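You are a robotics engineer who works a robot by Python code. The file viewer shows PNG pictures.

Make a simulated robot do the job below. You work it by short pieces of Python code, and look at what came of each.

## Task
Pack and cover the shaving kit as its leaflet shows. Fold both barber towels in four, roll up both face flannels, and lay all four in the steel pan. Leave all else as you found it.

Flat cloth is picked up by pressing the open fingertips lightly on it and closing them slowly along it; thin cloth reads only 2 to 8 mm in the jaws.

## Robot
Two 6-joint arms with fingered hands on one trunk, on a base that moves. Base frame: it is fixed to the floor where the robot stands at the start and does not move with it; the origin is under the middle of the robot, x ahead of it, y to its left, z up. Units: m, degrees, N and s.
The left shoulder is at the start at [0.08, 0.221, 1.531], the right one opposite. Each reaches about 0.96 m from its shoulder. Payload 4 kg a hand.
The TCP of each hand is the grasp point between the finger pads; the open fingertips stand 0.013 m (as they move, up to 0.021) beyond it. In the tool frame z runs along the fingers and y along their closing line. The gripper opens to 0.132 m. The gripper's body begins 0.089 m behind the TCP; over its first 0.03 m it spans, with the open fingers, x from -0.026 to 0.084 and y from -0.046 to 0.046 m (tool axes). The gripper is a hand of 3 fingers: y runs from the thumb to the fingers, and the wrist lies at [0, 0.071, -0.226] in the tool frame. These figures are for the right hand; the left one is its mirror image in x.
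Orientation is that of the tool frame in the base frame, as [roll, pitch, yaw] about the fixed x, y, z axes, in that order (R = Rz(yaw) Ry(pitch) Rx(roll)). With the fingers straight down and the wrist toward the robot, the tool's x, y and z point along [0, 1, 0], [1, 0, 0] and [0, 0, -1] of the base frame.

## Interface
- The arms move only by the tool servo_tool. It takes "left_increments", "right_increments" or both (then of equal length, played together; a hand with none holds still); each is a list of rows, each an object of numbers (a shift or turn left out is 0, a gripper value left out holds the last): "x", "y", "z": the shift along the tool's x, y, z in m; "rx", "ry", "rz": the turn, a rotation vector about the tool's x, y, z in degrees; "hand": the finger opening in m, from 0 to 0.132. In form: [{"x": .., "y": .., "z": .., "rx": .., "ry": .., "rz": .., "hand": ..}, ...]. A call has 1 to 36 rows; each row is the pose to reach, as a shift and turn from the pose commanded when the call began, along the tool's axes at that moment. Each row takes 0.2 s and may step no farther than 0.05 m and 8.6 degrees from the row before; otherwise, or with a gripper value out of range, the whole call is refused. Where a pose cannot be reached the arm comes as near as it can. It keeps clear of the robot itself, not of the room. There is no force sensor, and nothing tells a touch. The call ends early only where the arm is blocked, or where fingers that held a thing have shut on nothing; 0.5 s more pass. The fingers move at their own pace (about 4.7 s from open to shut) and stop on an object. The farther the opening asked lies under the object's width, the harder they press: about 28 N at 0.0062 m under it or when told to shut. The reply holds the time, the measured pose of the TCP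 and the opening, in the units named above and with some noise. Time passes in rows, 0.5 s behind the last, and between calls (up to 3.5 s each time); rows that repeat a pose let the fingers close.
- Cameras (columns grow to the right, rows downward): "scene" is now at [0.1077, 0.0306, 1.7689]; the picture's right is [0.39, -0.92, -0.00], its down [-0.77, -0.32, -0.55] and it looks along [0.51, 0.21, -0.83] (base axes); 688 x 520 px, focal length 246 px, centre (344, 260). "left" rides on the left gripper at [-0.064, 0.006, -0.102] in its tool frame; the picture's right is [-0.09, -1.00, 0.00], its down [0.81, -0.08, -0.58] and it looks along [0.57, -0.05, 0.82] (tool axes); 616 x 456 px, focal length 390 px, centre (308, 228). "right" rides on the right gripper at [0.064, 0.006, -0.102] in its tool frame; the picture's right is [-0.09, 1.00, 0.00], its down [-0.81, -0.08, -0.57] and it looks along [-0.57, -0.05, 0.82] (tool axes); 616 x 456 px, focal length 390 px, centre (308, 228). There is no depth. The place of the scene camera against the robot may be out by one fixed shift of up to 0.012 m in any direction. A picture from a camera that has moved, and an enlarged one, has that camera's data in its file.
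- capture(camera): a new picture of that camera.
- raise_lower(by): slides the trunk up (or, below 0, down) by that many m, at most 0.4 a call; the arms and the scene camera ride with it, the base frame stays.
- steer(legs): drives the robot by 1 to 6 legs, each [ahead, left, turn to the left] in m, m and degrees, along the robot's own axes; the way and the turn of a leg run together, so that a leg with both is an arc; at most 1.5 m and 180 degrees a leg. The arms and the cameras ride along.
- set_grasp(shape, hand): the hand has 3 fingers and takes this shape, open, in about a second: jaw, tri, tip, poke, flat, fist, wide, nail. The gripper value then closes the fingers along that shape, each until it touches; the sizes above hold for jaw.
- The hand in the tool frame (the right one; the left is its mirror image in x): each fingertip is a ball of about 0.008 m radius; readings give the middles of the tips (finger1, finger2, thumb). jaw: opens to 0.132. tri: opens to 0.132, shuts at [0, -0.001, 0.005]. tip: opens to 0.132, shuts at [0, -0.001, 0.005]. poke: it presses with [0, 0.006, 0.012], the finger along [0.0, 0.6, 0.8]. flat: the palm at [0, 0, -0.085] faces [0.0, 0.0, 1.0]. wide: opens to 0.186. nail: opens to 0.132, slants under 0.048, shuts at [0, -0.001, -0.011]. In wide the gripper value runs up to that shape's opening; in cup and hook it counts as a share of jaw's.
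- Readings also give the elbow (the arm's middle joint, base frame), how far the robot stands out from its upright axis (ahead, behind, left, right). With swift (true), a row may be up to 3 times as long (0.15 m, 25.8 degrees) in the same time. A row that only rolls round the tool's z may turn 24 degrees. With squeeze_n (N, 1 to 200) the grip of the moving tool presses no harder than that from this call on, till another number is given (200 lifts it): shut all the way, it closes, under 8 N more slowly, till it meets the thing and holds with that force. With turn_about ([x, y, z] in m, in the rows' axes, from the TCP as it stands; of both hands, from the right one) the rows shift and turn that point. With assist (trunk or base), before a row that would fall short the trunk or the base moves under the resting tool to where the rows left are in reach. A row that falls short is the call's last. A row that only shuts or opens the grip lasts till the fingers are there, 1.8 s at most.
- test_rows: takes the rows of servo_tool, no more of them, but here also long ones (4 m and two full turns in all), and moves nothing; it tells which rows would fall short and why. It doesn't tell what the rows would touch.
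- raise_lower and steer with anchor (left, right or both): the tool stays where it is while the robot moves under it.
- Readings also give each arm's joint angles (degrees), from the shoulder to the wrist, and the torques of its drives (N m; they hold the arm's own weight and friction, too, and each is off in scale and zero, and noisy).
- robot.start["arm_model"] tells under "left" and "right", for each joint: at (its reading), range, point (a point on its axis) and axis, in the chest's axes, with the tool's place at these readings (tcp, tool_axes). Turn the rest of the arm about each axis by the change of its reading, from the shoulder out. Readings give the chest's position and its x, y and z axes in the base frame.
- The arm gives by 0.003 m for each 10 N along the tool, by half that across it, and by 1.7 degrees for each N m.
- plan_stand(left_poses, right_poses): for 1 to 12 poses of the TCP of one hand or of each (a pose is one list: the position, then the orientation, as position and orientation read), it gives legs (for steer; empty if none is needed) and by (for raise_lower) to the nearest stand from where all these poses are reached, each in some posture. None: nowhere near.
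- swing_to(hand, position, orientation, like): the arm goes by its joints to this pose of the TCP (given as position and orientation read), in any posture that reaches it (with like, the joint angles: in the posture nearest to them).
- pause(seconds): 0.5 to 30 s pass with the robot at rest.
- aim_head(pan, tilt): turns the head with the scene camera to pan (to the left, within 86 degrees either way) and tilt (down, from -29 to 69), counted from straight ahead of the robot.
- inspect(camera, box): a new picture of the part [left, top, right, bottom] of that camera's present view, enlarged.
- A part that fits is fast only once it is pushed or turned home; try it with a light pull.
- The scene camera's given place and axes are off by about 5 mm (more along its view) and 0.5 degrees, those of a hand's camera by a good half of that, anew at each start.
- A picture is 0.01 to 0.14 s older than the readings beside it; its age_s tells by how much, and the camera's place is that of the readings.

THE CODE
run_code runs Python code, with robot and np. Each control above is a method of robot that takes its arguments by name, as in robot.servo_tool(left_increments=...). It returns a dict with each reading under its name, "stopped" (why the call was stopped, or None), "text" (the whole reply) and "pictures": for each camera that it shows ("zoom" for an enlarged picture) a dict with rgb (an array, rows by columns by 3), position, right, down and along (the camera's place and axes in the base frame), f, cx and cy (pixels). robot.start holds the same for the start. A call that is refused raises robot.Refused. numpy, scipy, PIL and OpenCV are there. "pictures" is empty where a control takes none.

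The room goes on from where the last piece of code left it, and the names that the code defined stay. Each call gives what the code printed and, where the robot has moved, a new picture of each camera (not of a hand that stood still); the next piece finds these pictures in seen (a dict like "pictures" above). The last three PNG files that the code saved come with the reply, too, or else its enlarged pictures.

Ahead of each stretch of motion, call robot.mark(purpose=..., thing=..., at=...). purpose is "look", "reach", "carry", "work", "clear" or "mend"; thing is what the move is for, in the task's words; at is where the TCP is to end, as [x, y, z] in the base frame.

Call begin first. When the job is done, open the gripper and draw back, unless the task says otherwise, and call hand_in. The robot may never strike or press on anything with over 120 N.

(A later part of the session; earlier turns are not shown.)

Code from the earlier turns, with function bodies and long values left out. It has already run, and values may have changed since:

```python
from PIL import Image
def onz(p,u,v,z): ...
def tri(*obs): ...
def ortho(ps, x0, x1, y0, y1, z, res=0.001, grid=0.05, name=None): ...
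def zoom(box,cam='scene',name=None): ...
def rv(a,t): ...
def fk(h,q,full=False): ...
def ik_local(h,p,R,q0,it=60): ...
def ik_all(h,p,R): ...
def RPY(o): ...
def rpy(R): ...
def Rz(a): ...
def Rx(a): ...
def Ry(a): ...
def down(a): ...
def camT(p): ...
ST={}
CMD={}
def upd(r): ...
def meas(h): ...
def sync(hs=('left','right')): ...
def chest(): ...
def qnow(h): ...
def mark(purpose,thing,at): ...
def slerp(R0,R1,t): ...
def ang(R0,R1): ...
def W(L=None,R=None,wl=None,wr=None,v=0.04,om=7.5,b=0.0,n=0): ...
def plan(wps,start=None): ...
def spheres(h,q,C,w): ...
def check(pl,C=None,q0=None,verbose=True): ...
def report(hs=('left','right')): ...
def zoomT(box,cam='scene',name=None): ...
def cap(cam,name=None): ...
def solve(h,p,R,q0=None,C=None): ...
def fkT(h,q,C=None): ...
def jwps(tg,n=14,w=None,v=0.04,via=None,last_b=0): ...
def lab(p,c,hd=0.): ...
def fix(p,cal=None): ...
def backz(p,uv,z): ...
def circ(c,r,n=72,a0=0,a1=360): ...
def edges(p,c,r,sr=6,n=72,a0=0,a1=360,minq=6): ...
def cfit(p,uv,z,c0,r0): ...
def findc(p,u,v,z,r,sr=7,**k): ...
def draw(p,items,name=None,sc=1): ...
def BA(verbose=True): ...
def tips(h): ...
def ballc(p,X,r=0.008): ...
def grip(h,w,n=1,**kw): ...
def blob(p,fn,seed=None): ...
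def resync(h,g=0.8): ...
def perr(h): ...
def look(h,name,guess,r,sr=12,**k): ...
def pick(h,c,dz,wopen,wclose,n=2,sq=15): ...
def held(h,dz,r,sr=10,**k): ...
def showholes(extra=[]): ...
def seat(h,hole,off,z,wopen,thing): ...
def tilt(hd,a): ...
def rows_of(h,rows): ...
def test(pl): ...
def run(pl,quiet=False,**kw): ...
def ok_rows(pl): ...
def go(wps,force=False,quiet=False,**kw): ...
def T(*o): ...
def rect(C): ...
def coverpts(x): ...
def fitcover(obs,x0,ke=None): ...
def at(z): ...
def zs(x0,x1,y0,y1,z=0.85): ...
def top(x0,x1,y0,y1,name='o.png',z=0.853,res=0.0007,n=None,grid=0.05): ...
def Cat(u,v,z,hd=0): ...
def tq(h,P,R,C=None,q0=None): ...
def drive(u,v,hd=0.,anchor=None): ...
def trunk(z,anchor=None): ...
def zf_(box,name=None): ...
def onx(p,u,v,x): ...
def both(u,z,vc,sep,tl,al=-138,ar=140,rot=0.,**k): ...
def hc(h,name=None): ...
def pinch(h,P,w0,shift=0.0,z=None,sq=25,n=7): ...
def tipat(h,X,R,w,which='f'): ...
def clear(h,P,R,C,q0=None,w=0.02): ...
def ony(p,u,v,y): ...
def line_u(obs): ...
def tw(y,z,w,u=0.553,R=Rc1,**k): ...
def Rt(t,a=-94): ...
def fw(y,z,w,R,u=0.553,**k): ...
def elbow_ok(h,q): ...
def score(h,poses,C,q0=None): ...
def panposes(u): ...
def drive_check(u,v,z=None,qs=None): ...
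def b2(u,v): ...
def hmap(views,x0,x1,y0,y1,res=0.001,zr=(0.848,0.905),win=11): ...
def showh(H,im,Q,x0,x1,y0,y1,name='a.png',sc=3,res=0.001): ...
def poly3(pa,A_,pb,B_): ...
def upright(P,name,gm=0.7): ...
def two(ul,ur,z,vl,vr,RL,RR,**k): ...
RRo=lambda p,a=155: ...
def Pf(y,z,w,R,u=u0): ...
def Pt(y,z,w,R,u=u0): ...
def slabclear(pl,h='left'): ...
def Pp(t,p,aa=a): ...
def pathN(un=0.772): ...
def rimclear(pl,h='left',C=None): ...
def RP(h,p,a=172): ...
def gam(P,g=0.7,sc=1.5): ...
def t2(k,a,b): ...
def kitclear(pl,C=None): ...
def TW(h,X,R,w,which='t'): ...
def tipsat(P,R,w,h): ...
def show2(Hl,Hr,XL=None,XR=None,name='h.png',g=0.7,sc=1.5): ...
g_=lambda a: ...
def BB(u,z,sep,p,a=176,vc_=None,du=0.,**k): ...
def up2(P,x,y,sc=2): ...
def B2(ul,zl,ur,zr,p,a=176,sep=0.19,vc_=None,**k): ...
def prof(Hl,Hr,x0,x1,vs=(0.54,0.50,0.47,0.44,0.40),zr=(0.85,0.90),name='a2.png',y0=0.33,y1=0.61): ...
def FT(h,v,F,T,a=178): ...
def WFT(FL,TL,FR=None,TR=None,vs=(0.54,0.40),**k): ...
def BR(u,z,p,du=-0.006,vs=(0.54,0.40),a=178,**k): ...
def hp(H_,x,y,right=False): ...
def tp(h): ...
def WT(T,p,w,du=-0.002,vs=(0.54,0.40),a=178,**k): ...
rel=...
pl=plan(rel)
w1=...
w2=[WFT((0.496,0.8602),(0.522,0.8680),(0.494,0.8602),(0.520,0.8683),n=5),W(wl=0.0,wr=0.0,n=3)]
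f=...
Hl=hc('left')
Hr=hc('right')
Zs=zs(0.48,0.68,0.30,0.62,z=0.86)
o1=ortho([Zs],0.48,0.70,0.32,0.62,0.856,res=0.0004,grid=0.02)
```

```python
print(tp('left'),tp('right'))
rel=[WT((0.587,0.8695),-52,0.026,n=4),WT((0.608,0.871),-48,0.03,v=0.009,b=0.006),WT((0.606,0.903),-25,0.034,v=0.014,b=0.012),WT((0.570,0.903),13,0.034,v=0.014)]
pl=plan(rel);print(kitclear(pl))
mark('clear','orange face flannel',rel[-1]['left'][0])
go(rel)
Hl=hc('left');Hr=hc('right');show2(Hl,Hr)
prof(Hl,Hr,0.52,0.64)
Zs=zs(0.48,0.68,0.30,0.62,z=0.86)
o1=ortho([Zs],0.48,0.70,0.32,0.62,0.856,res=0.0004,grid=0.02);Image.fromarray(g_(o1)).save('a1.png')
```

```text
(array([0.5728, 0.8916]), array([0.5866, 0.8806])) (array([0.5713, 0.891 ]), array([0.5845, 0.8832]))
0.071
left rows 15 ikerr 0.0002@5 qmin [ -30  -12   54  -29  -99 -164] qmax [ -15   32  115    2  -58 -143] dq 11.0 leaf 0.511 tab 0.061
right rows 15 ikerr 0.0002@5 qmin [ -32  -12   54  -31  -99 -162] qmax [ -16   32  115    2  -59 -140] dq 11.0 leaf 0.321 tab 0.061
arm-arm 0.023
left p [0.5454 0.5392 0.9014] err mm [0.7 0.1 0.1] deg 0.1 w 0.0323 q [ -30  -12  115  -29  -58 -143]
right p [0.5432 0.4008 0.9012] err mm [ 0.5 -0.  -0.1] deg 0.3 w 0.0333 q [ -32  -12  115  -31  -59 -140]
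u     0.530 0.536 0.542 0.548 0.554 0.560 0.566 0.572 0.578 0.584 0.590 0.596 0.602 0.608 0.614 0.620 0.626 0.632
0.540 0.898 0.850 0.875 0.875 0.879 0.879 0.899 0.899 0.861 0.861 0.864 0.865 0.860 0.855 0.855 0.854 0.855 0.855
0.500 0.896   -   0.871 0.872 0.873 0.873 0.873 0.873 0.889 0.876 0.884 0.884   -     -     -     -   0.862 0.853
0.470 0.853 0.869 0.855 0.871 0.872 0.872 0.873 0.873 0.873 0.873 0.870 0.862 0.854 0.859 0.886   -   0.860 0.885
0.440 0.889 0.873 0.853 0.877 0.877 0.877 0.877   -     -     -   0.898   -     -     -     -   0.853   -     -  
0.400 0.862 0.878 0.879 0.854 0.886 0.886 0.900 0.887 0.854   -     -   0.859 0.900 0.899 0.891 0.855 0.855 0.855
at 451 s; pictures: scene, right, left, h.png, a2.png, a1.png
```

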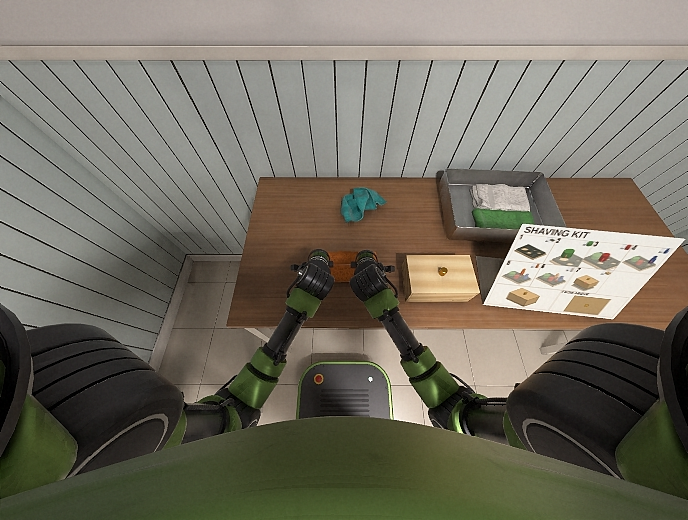

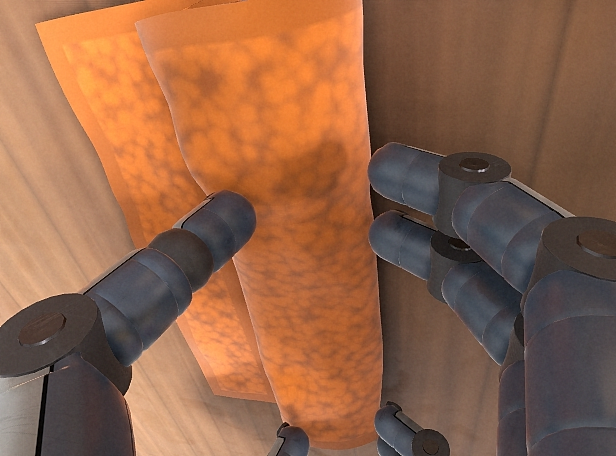

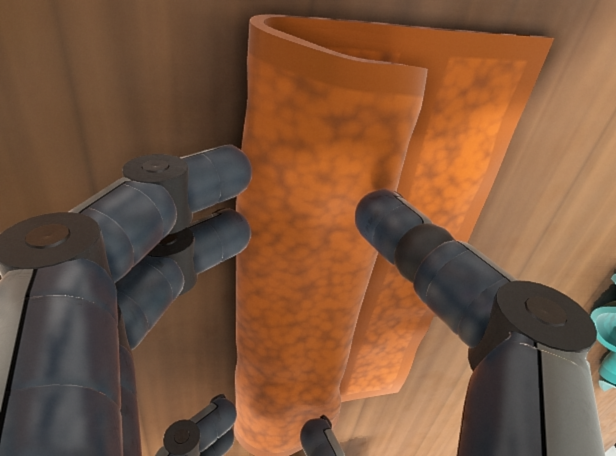

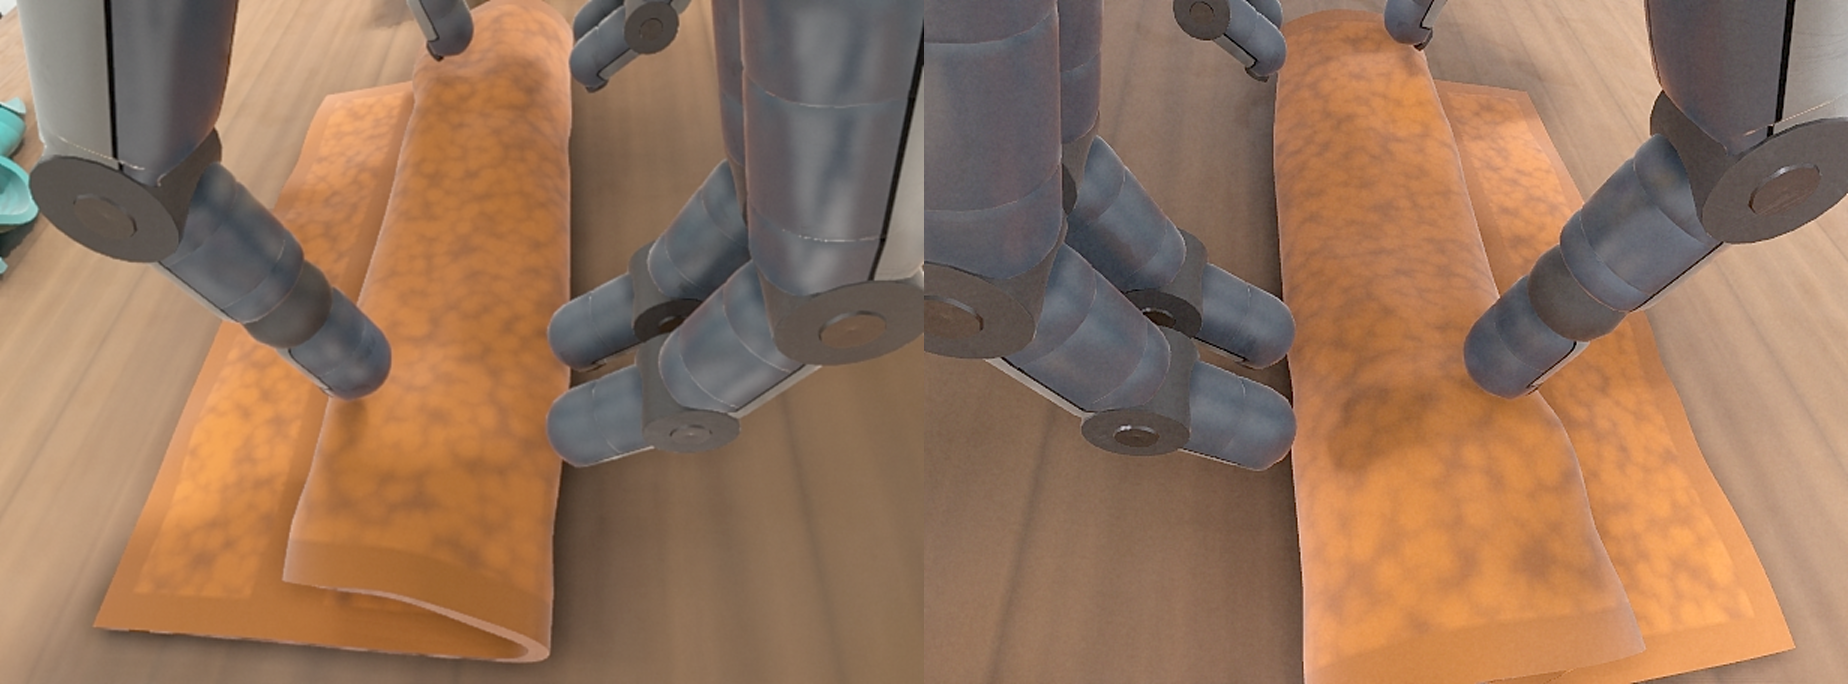

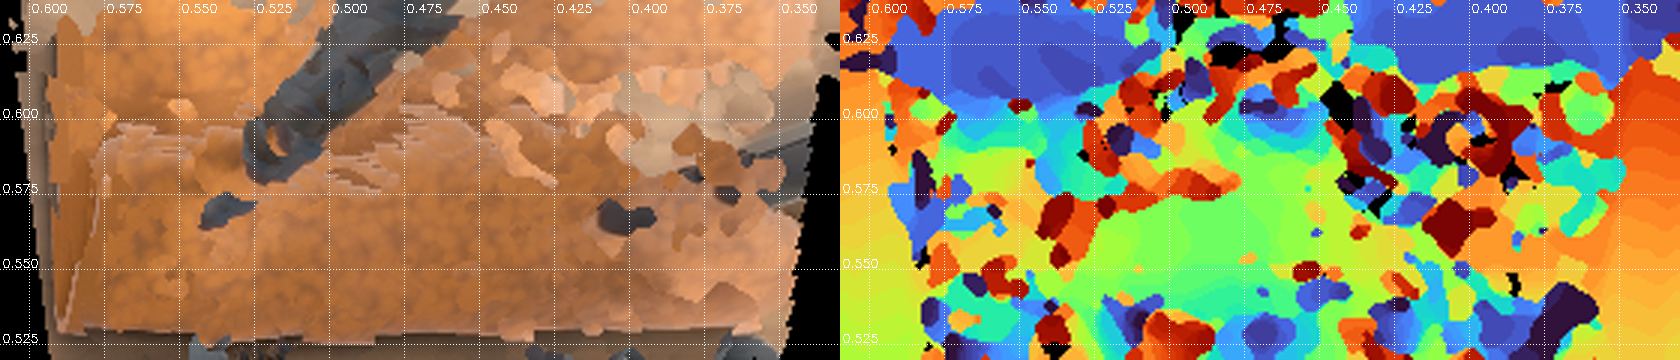

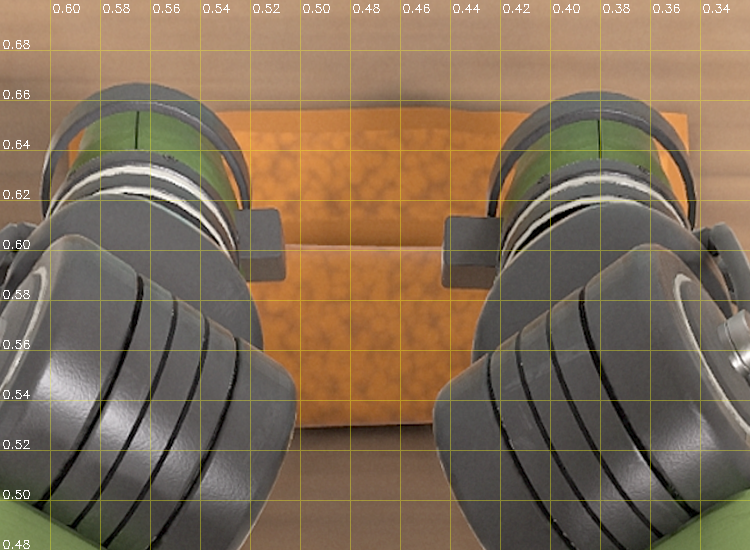

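```python
w1=[WFT((0.551,0.897),(0.608,0.893),(0.551,0.899),(0.610,0.895),v=0.014,b=0.006),WFT((0.551,0.878),(0.608,0.875),(0.551,0.878),(0.610,0.875),v=0.011),WFT((0.551,0.8685),(0.607,0.866),(0.551,0.8685),(0.609,0.866),v=0.006)]
w2=[WFT((0.555,0.8682),(0.585,0.8660),(0.555,0.8682),(0.585,0.866),n=6),W(wl=0.0,wr=0.0,n=3)]
mark('reach','orange face flannel',w1[-1]['left'][0])
go(w1,quiet=True);report()
show2(hc('left'),hc('right'),name='a1.png')
```

```text
left p [0.5802 0.5401 0.8728] err mm [0.9 0.1 1.1] deg 0.3 w 0.0398 q [ -22    1  102  -15  -69 -155]
right p [0.5817 0.4011 0.8733] err mm [1.4 1.1 1.6] deg 0.3 w 0.0423 q [ -24    2  101  -16  -70 -152]
at 453 s; pictures: scene, right, left, a1.png
```

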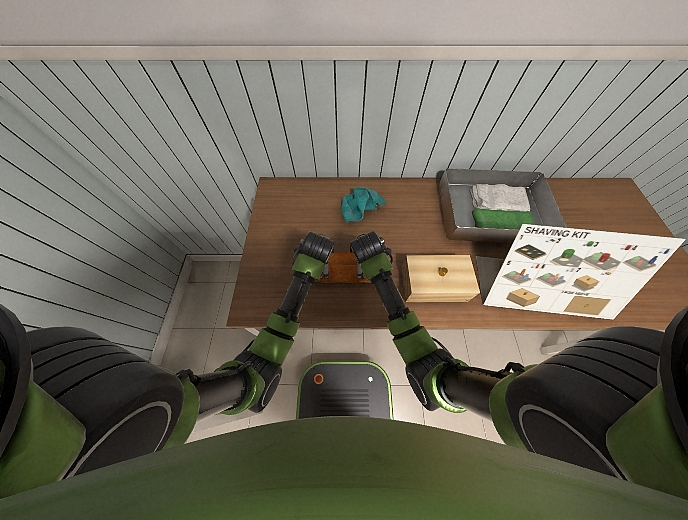

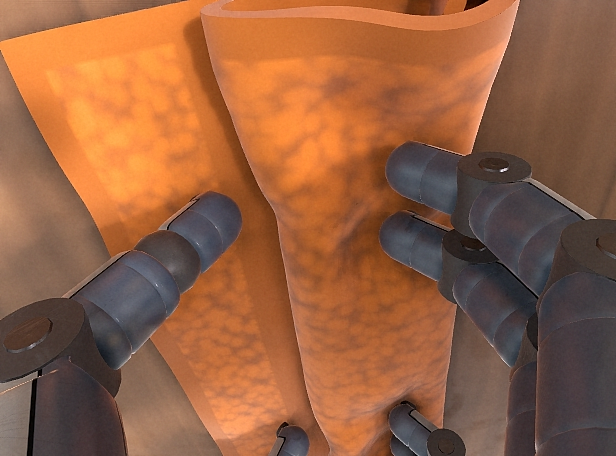

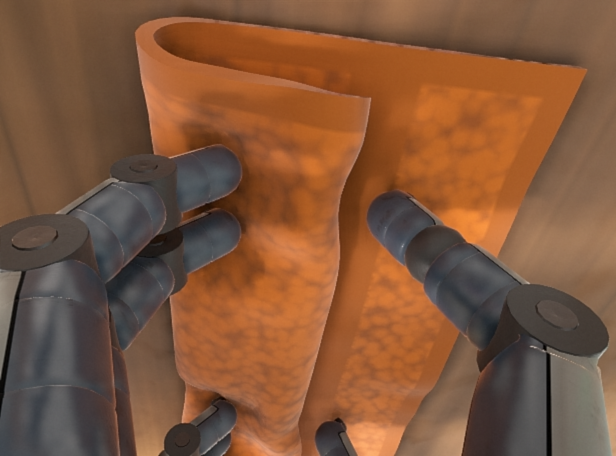

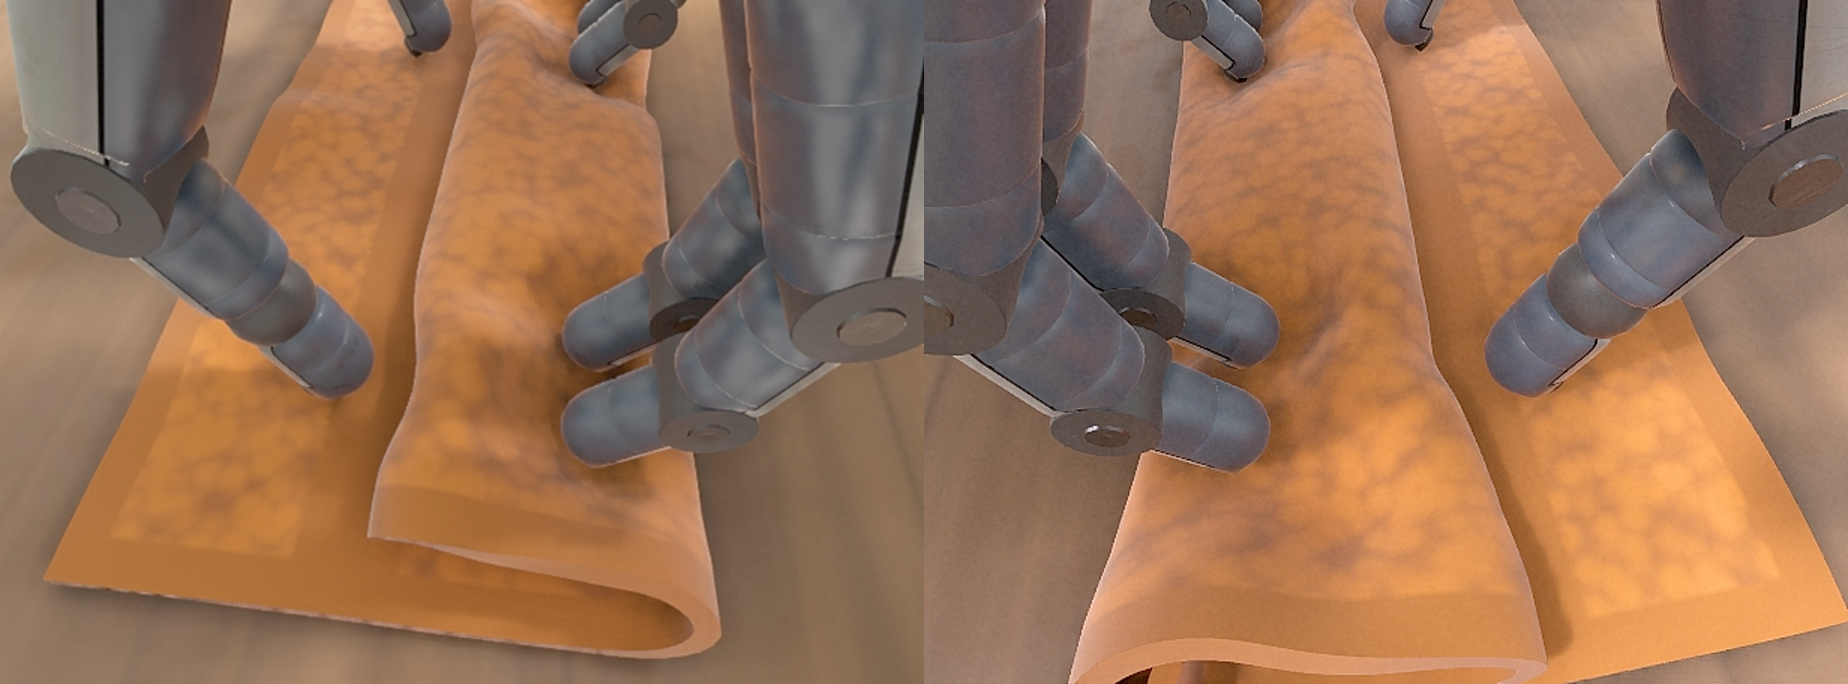

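```python
w2=[WFT((0.554,0.8688),(0.583,0.8655),(0.554,0.869),(0.583,0.8655),n=6),W(wl=0.0,wr=0.0,n=3)]
go(w2,quiet=True,squeeze_n=25);report()
Hl=hc('left');Hr=hc('right');show2(Hl,Hr)
```

```text
left p [0.5707 0.5398 0.8722] err mm [ 1.5 -0.2  0.6] deg 0.3 w 0.015 q [ -22    2  101  -13  -74 -156]
right p [0.5702 0.4005 0.8723] err mm [1.  0.5 0.6] deg 0.2 w 0.0143 q [ -23    3  100  -14  -75 -154]
at 455 s; pictures: scene, right, left, h.png
```

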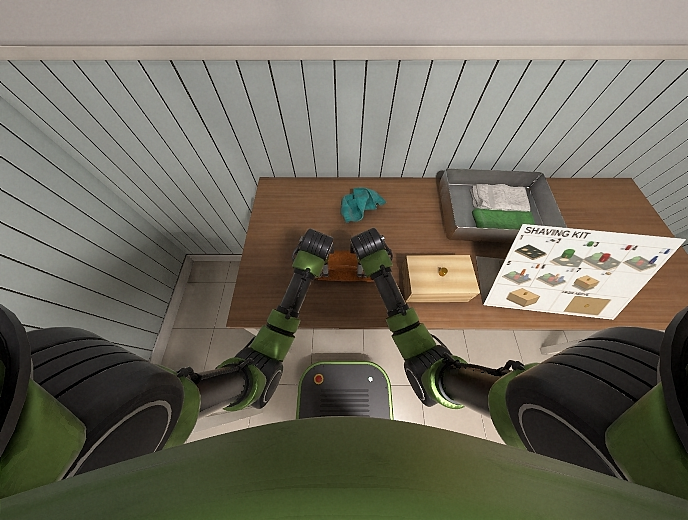

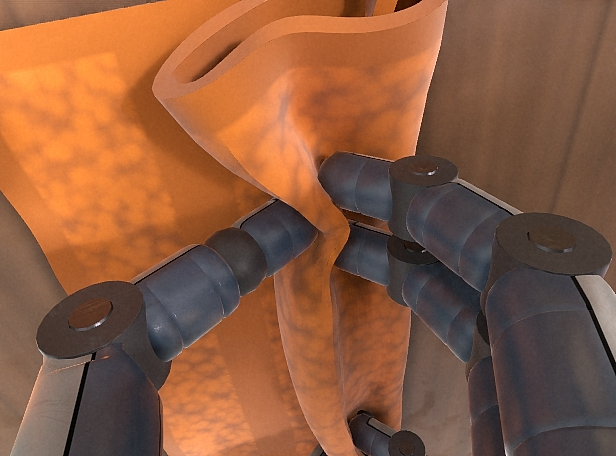

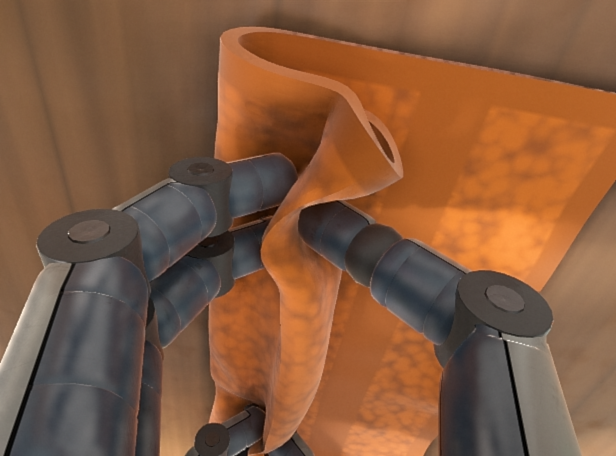

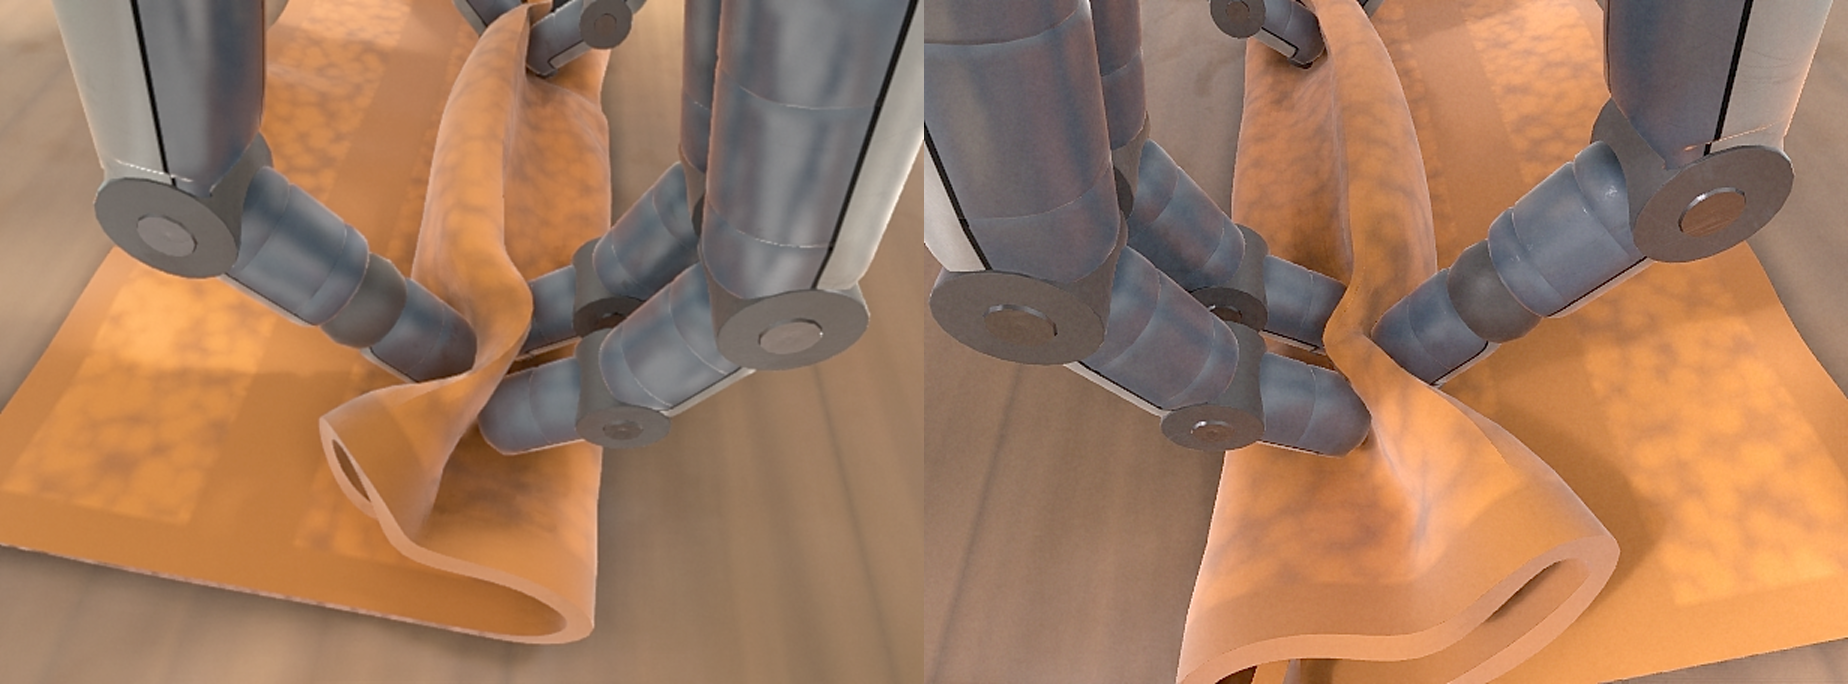

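```python
f=[BR(0.566,0.892,-32,du=0,v=0.010,b=0.008),BR(0.545,0.899,-47,du=0,v=0.010,b=0.006),BR(0.526,0.897,-50,du=0,v=0.008)]
mark('work','orange face flannel',[0.543,0.54,0.885])
go(f)
Hl=hc('left');Hr=hc('right');show2(Hl,Hr)
Zs=zs(0.48,0.68,0.30,0.62,z=0.86)
o1=ortho([Zs],0.48,0.70,0.32,0.62,0.856,res=0.0004,grid=0.02);Image.fromarray(g_(o1)).save('a2.png')
```

```text
left rows 8 ikerr 0.0001@6 qmin [ -20    7   74   -9 -105 -162] qmax [ -17   22   97    2  -81 -158] dq 6.0 leaf 0.510 tab 0.075
right rows 8 ikerr 0.0001@6 qmin [ -22    7   74  -10 -105 -160] qmax [ -18   22   96    2  -81 -157] dq 6.0 leaf 0.325 tab 0.075
arm-arm 0.025
left p [0.5269 0.5398 0.8965] err mm [ 0.9 -0.2 -0.5] deg 0.2 w 0.0115 q [ -17   20   76    2 -106 -161]
right p [0.527  0.4002 0.8972] err mm [1.  0.2 0.2] deg 0.2 w 0.0112 q [ -18   20   75    2 -105 -160]
at 457 s; pictures: scene, right, left, h.png, a2.png
```

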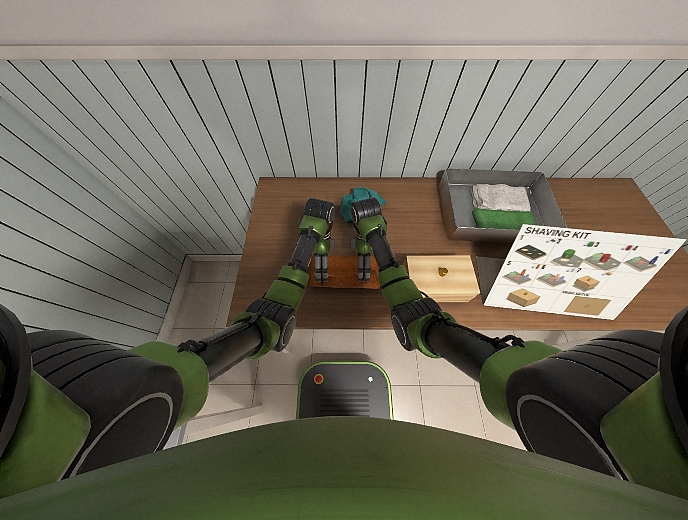

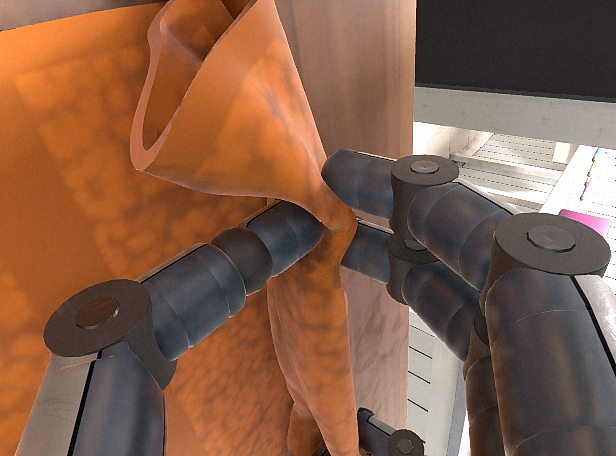

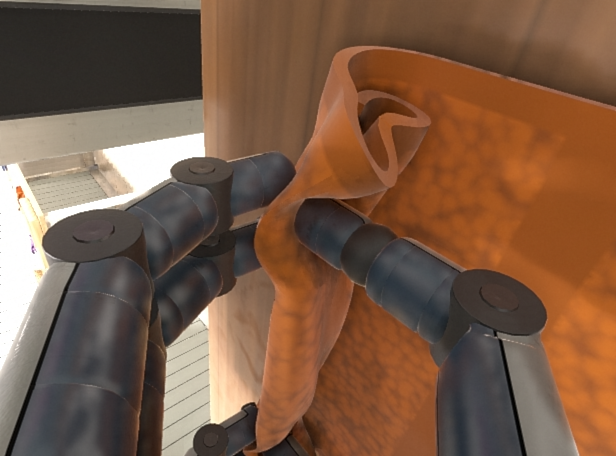

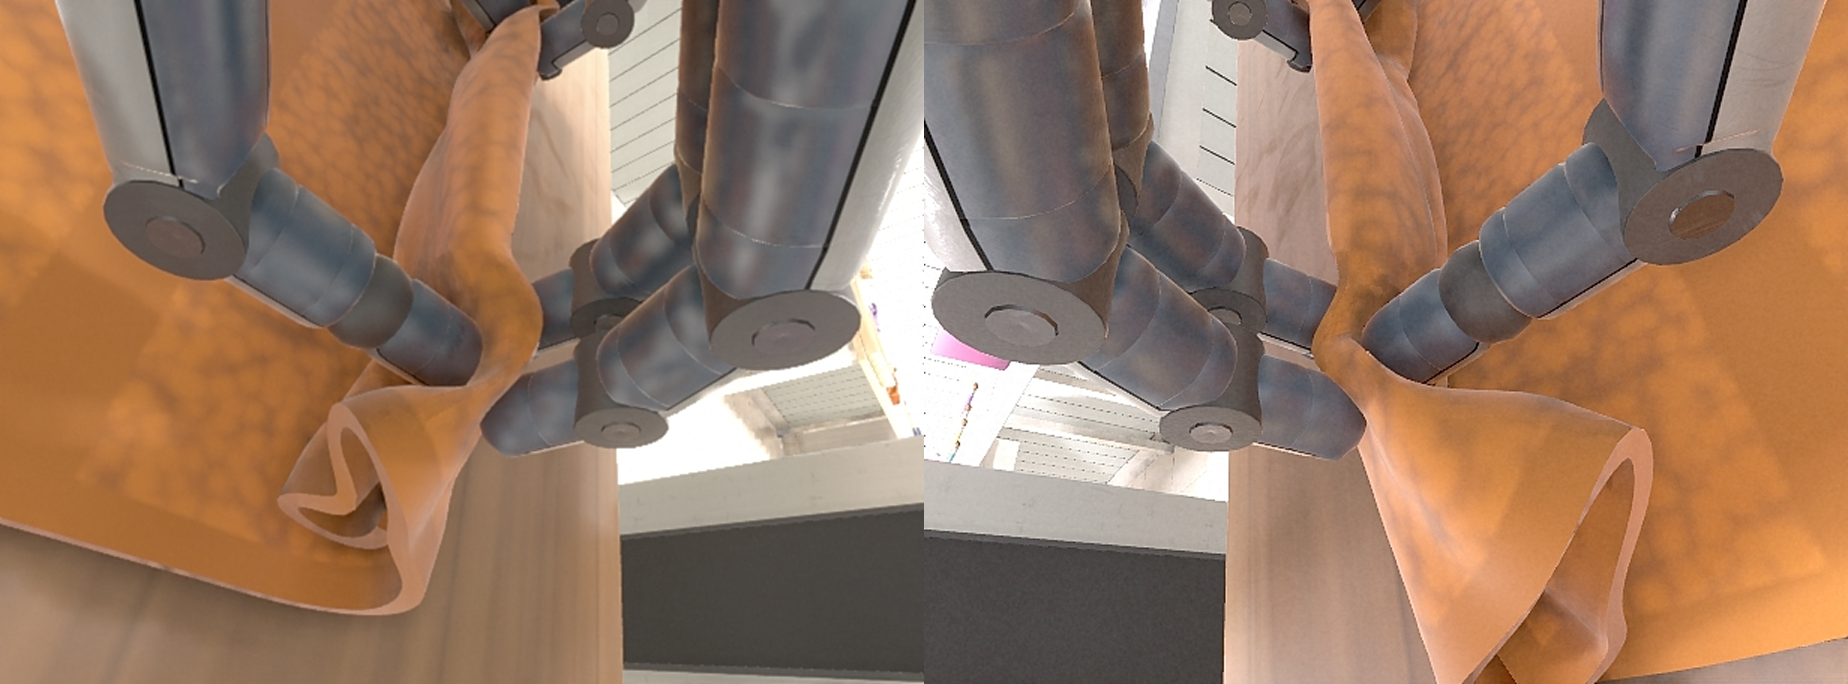

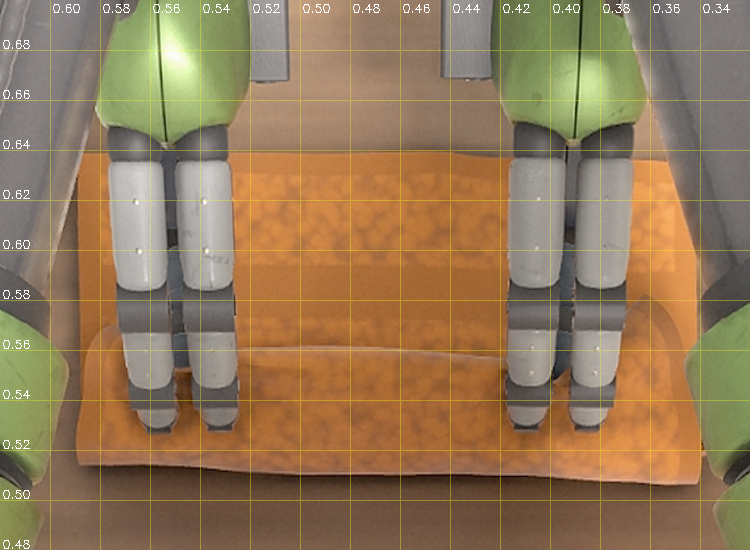

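```python
for n,p in [('F1',(280,500)),('low',(350,545)),('hem',(385,490)),('apex',(335,410)),('foot',(385,612))]:
    print(n,ony(*hp(Hl,*p),0.578).round(3),onz(*hp(Hl,*p),0.859).round(3))
f=[BR(0.542,0.895,-52,du=0,v=0.007,b=0.005),BR(0.556,0.886,-53,du=0,v=0.007)]
mark('work','orange face flannel',f[-1]['left'][0])
go(f,quiet=True);report()
Hl=hc('left');Hr=hc('right');show2(Hl,Hr)
Zs=zs(0.48,0.68,0.30,0.62,z=0.86)
o1=ortho([Zs],0.48,0.70,0.32,0.62,0.856,res=0.0004,grid=0.02);Image.fromarray(g_(o1)).save('a2.png')
```

```text
F1 [0.552 0.578 0.883] [0.539 0.57  0.859]
low [0.53  0.578 0.875] [0.518 0.573 0.859]
hem [0.548 0.578 0.904] [0.512 0.558 0.859]
apex [0.569 0.578 0.917] [0.532 0.545 0.859]
foot [0.479 0.578 0.831] [0.504 0.584 0.859]
left p [0.5573 0.5401 0.8854] err mm [ 1.3  0.1 -0.6] deg 0.2 w 0.0115 q [ -16   27   62    2 -102 -163]
right p [0.5571 0.4001 0.8856] err mm [ 1.1  0.1 -0.4] deg 0.2 w 0.0112 q [ -17   28   61    2 -101 -161]
at 459 s; pictures: scene, right, left, h.png, a2.png
```

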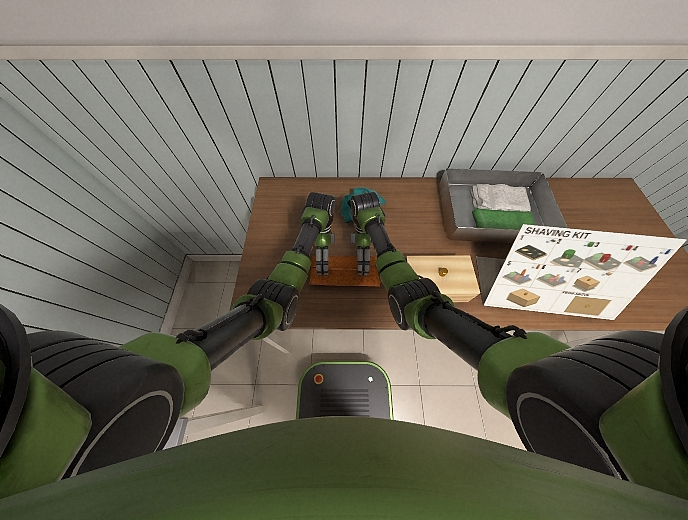

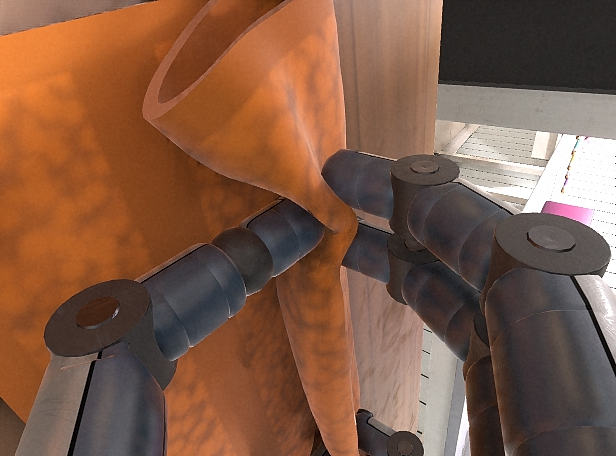

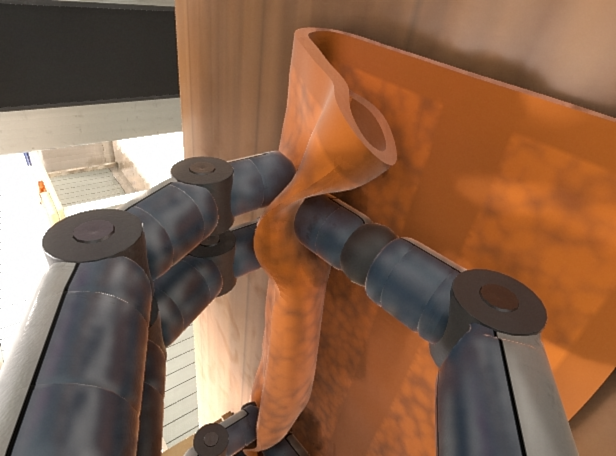

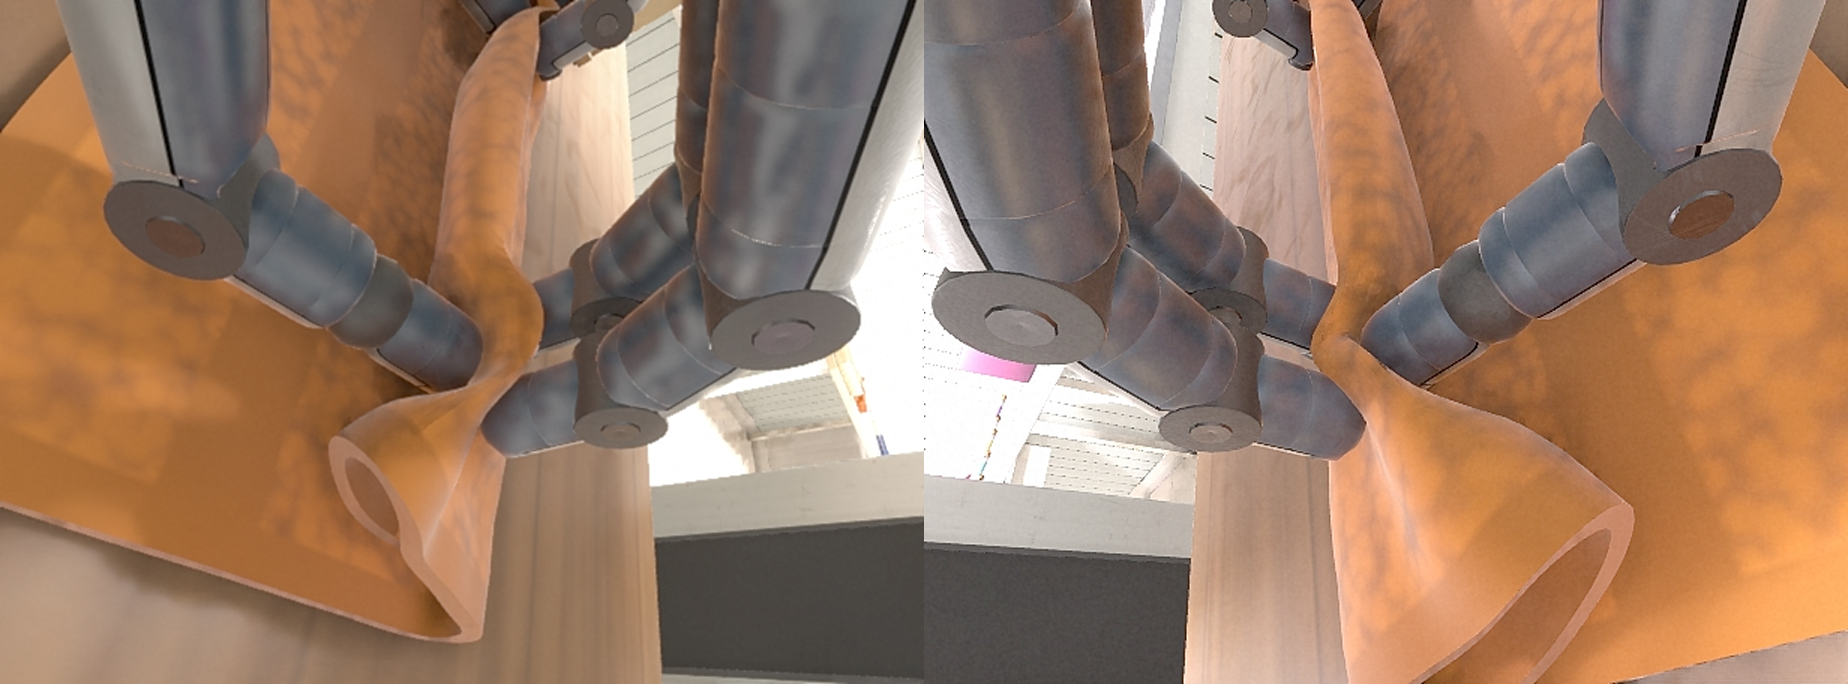

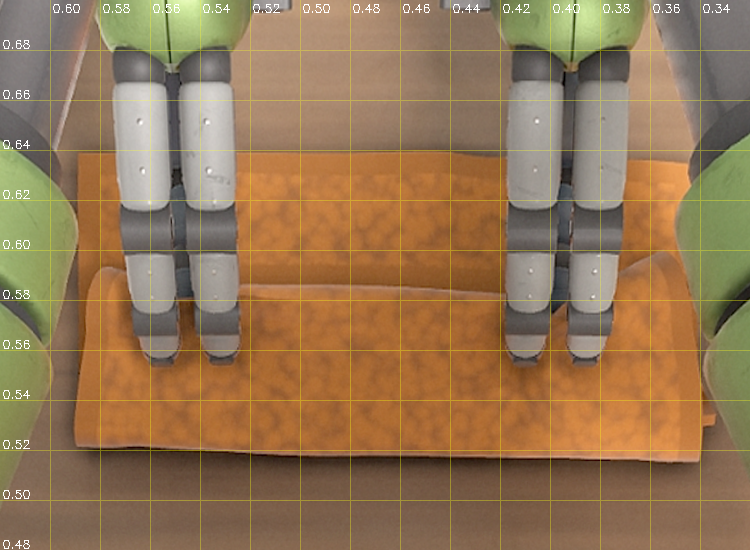

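```python
print(tp('left'),tp('right'))
rel=[WT((0.562,0.8705),-52,0.028,du=0,n=4),WT((0.587,0.872),-48,0.032,du=0,v=0.009,b=0.006),WT((0.586,0.906),-25,0.036,du=0,v=0.014,b=0.012),WT((0.551,0.906),15,0.038,du=0,v=0.014)]
mark('clear','orange face flannel',rel[-1]['left'][0])
go(rel,quiet=True)
Hl=hc('left');Hr=hc('right');show2(Hl,Hr)
prof(Hl,Hr,0.50,0.62)
Zs=zs(0.48,0.68,0.30,0.62,z=0.86)
o1=ortho([Zs],0.48,0.70,0.32,0.62,0.856,res=0.0004,grid=0.02);Image.fromarray(g_(o1)).save('a1.png')
```

```text
(array([0.5481, 0.8907]), array([0.561, 0.882])) (array([0.547 , 0.8918]), array([0.5601, 0.8818]))
Traceback (most recent call last):
  File "code180", line 6, in <module>
    prof(Hl,Hr,0.50,0.62)
    ~~~~^^^^^^^^^^^^^^^^^
  File "code160", line 2, in prof
    Hh,im,Q=hmap([Hl,Hr],x0,x1,y0,y1,zr=zr,win=9);showh(Hh,im,Q,x0,x1,y0,y1,name=name,sc=3)
                                                  ~~~~~^^^^^^^^^^^^^^^^^^^^^^^^^^^^^^^^^^^^
  File "code91", line 23, in showh
    r_=int((x1-x)/res*sc);a[r_,::3]=255;cv2.putText(a,'%.3f'%x,(2,r_-2),0,0.4,(255,255,255),1)
                          ~^^^^^^^^
IndexError: index 360 is out of bounds for axis 0 with size 360
at 463 s; pictures: scene, right, left, h.png
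```

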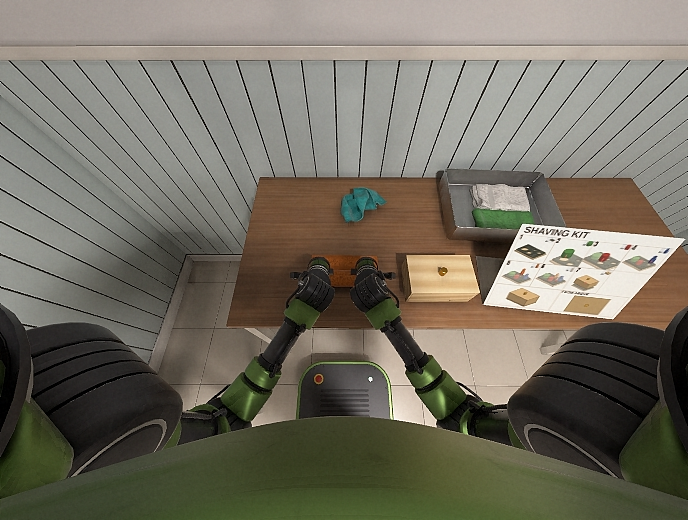

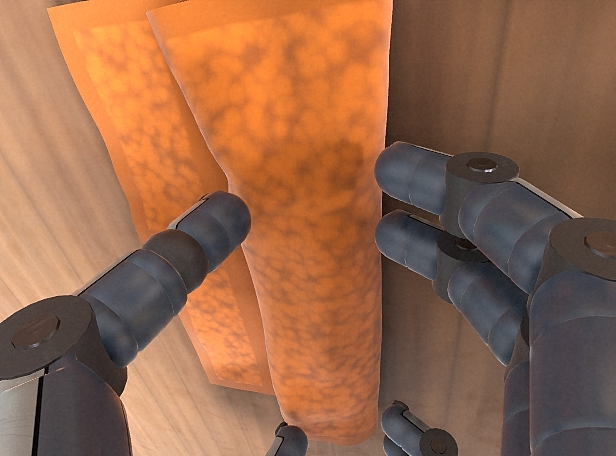

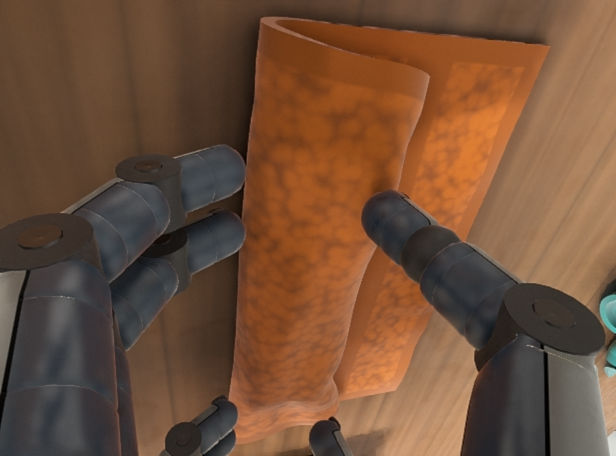

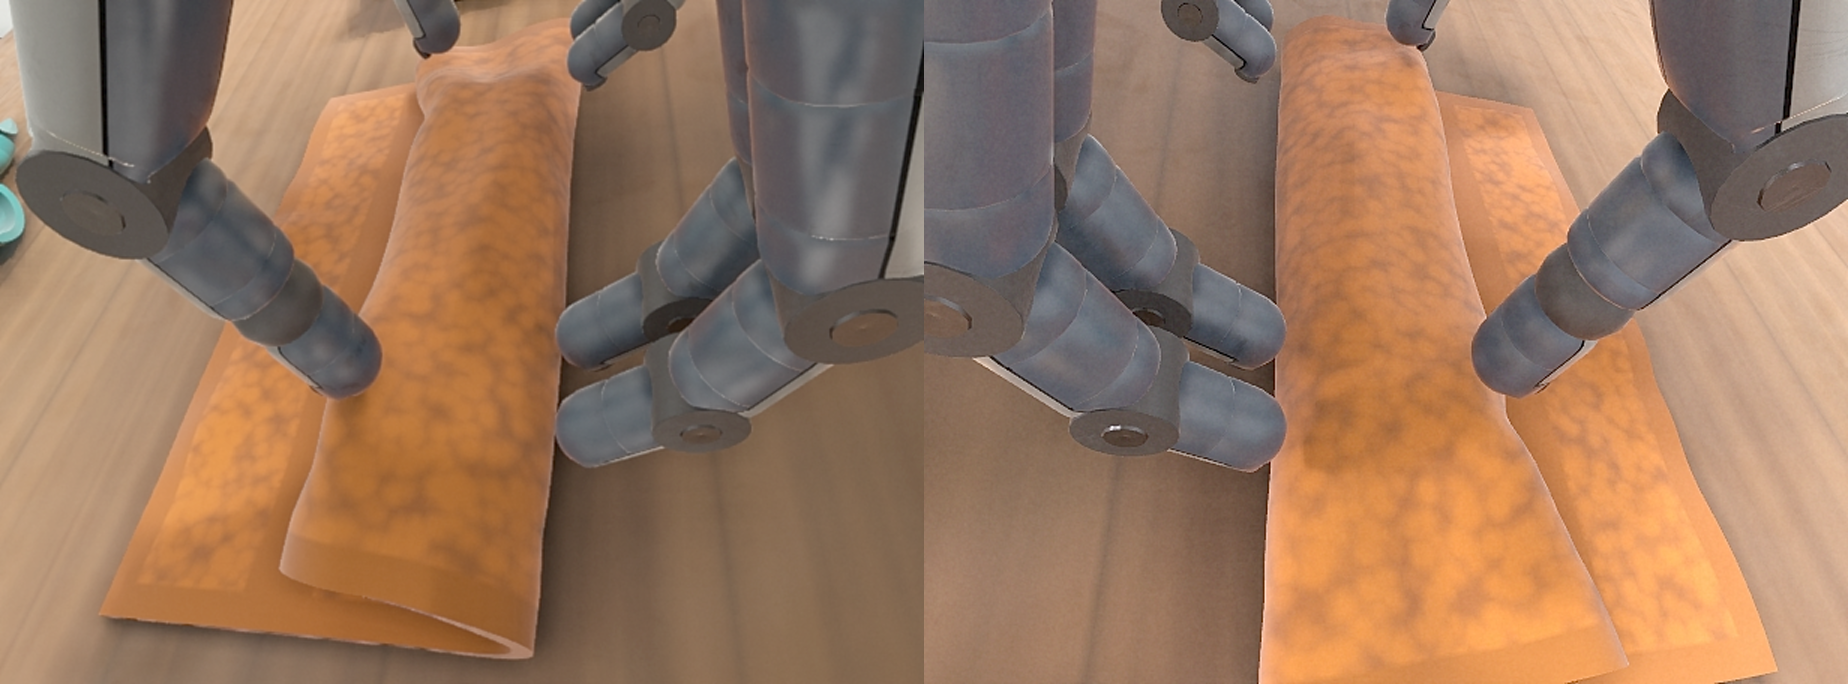

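```python
prof(Hl,Hr,0.492,0.612)
Zs=zs(0.48,0.68,0.30,0.62,z=0.86)
o1=ortho([Zs],0.48,0.70,0.32,0.62,0.856,res=0.0004,grid=0.02);Image.fromarray(g_(o1)).save('a1.png')
o1=ortho([Hl],0.48,0.66,0.36,0.64,0.868,res=0.0004,grid=0.02);o2=ortho([Hr],0.48,0.66,0.30,0.58,0.868,res=0.0004,grid=0.02)
Image.fromarray(np.hstack([g_(o1),g_(o2)])).save('a3.png')
```

```text
u     0.502 0.508 0.514 0.520 0.526 0.532 0.538 0.544 0.550 0.556 0.562 0.568 0.574 0.580 0.586 0.592 0.598 0.604
0.540 0.885 0.858 0.858 0.850 0.883 0.884 0.884 0.900 0.900   -   0.865 0.870 0.869 0.866 0.861 0.855 0.854 0.854
0.500 0.881 0.881 0.881 0.875 0.881   -   0.884 0.884 0.884 0.884 0.880 0.878 0.891 0.867 0.863   -     -     -  
0.470 0.878 0.864 0.874 0.860 0.893 0.885 0.884 0.883 0.895 0.887 0.880 0.875 0.872 0.864 0.868 0.860 0.888   -  
0.440 0.882 0.881 0.872   -   0.885 0.884 0.851 0.882 0.898 0.897 0.894 0.872 0.871 0.866   -     -     -     -  
0.400 0.858 0.879 0.858 0.876 0.866 0.857   -   0.868 0.880 0.880 0.874 0.874 0.885 0.864 0.856 0.855 0.856 0.856
at 463 s; pictures: a2.png, a1.png, a3.png
```

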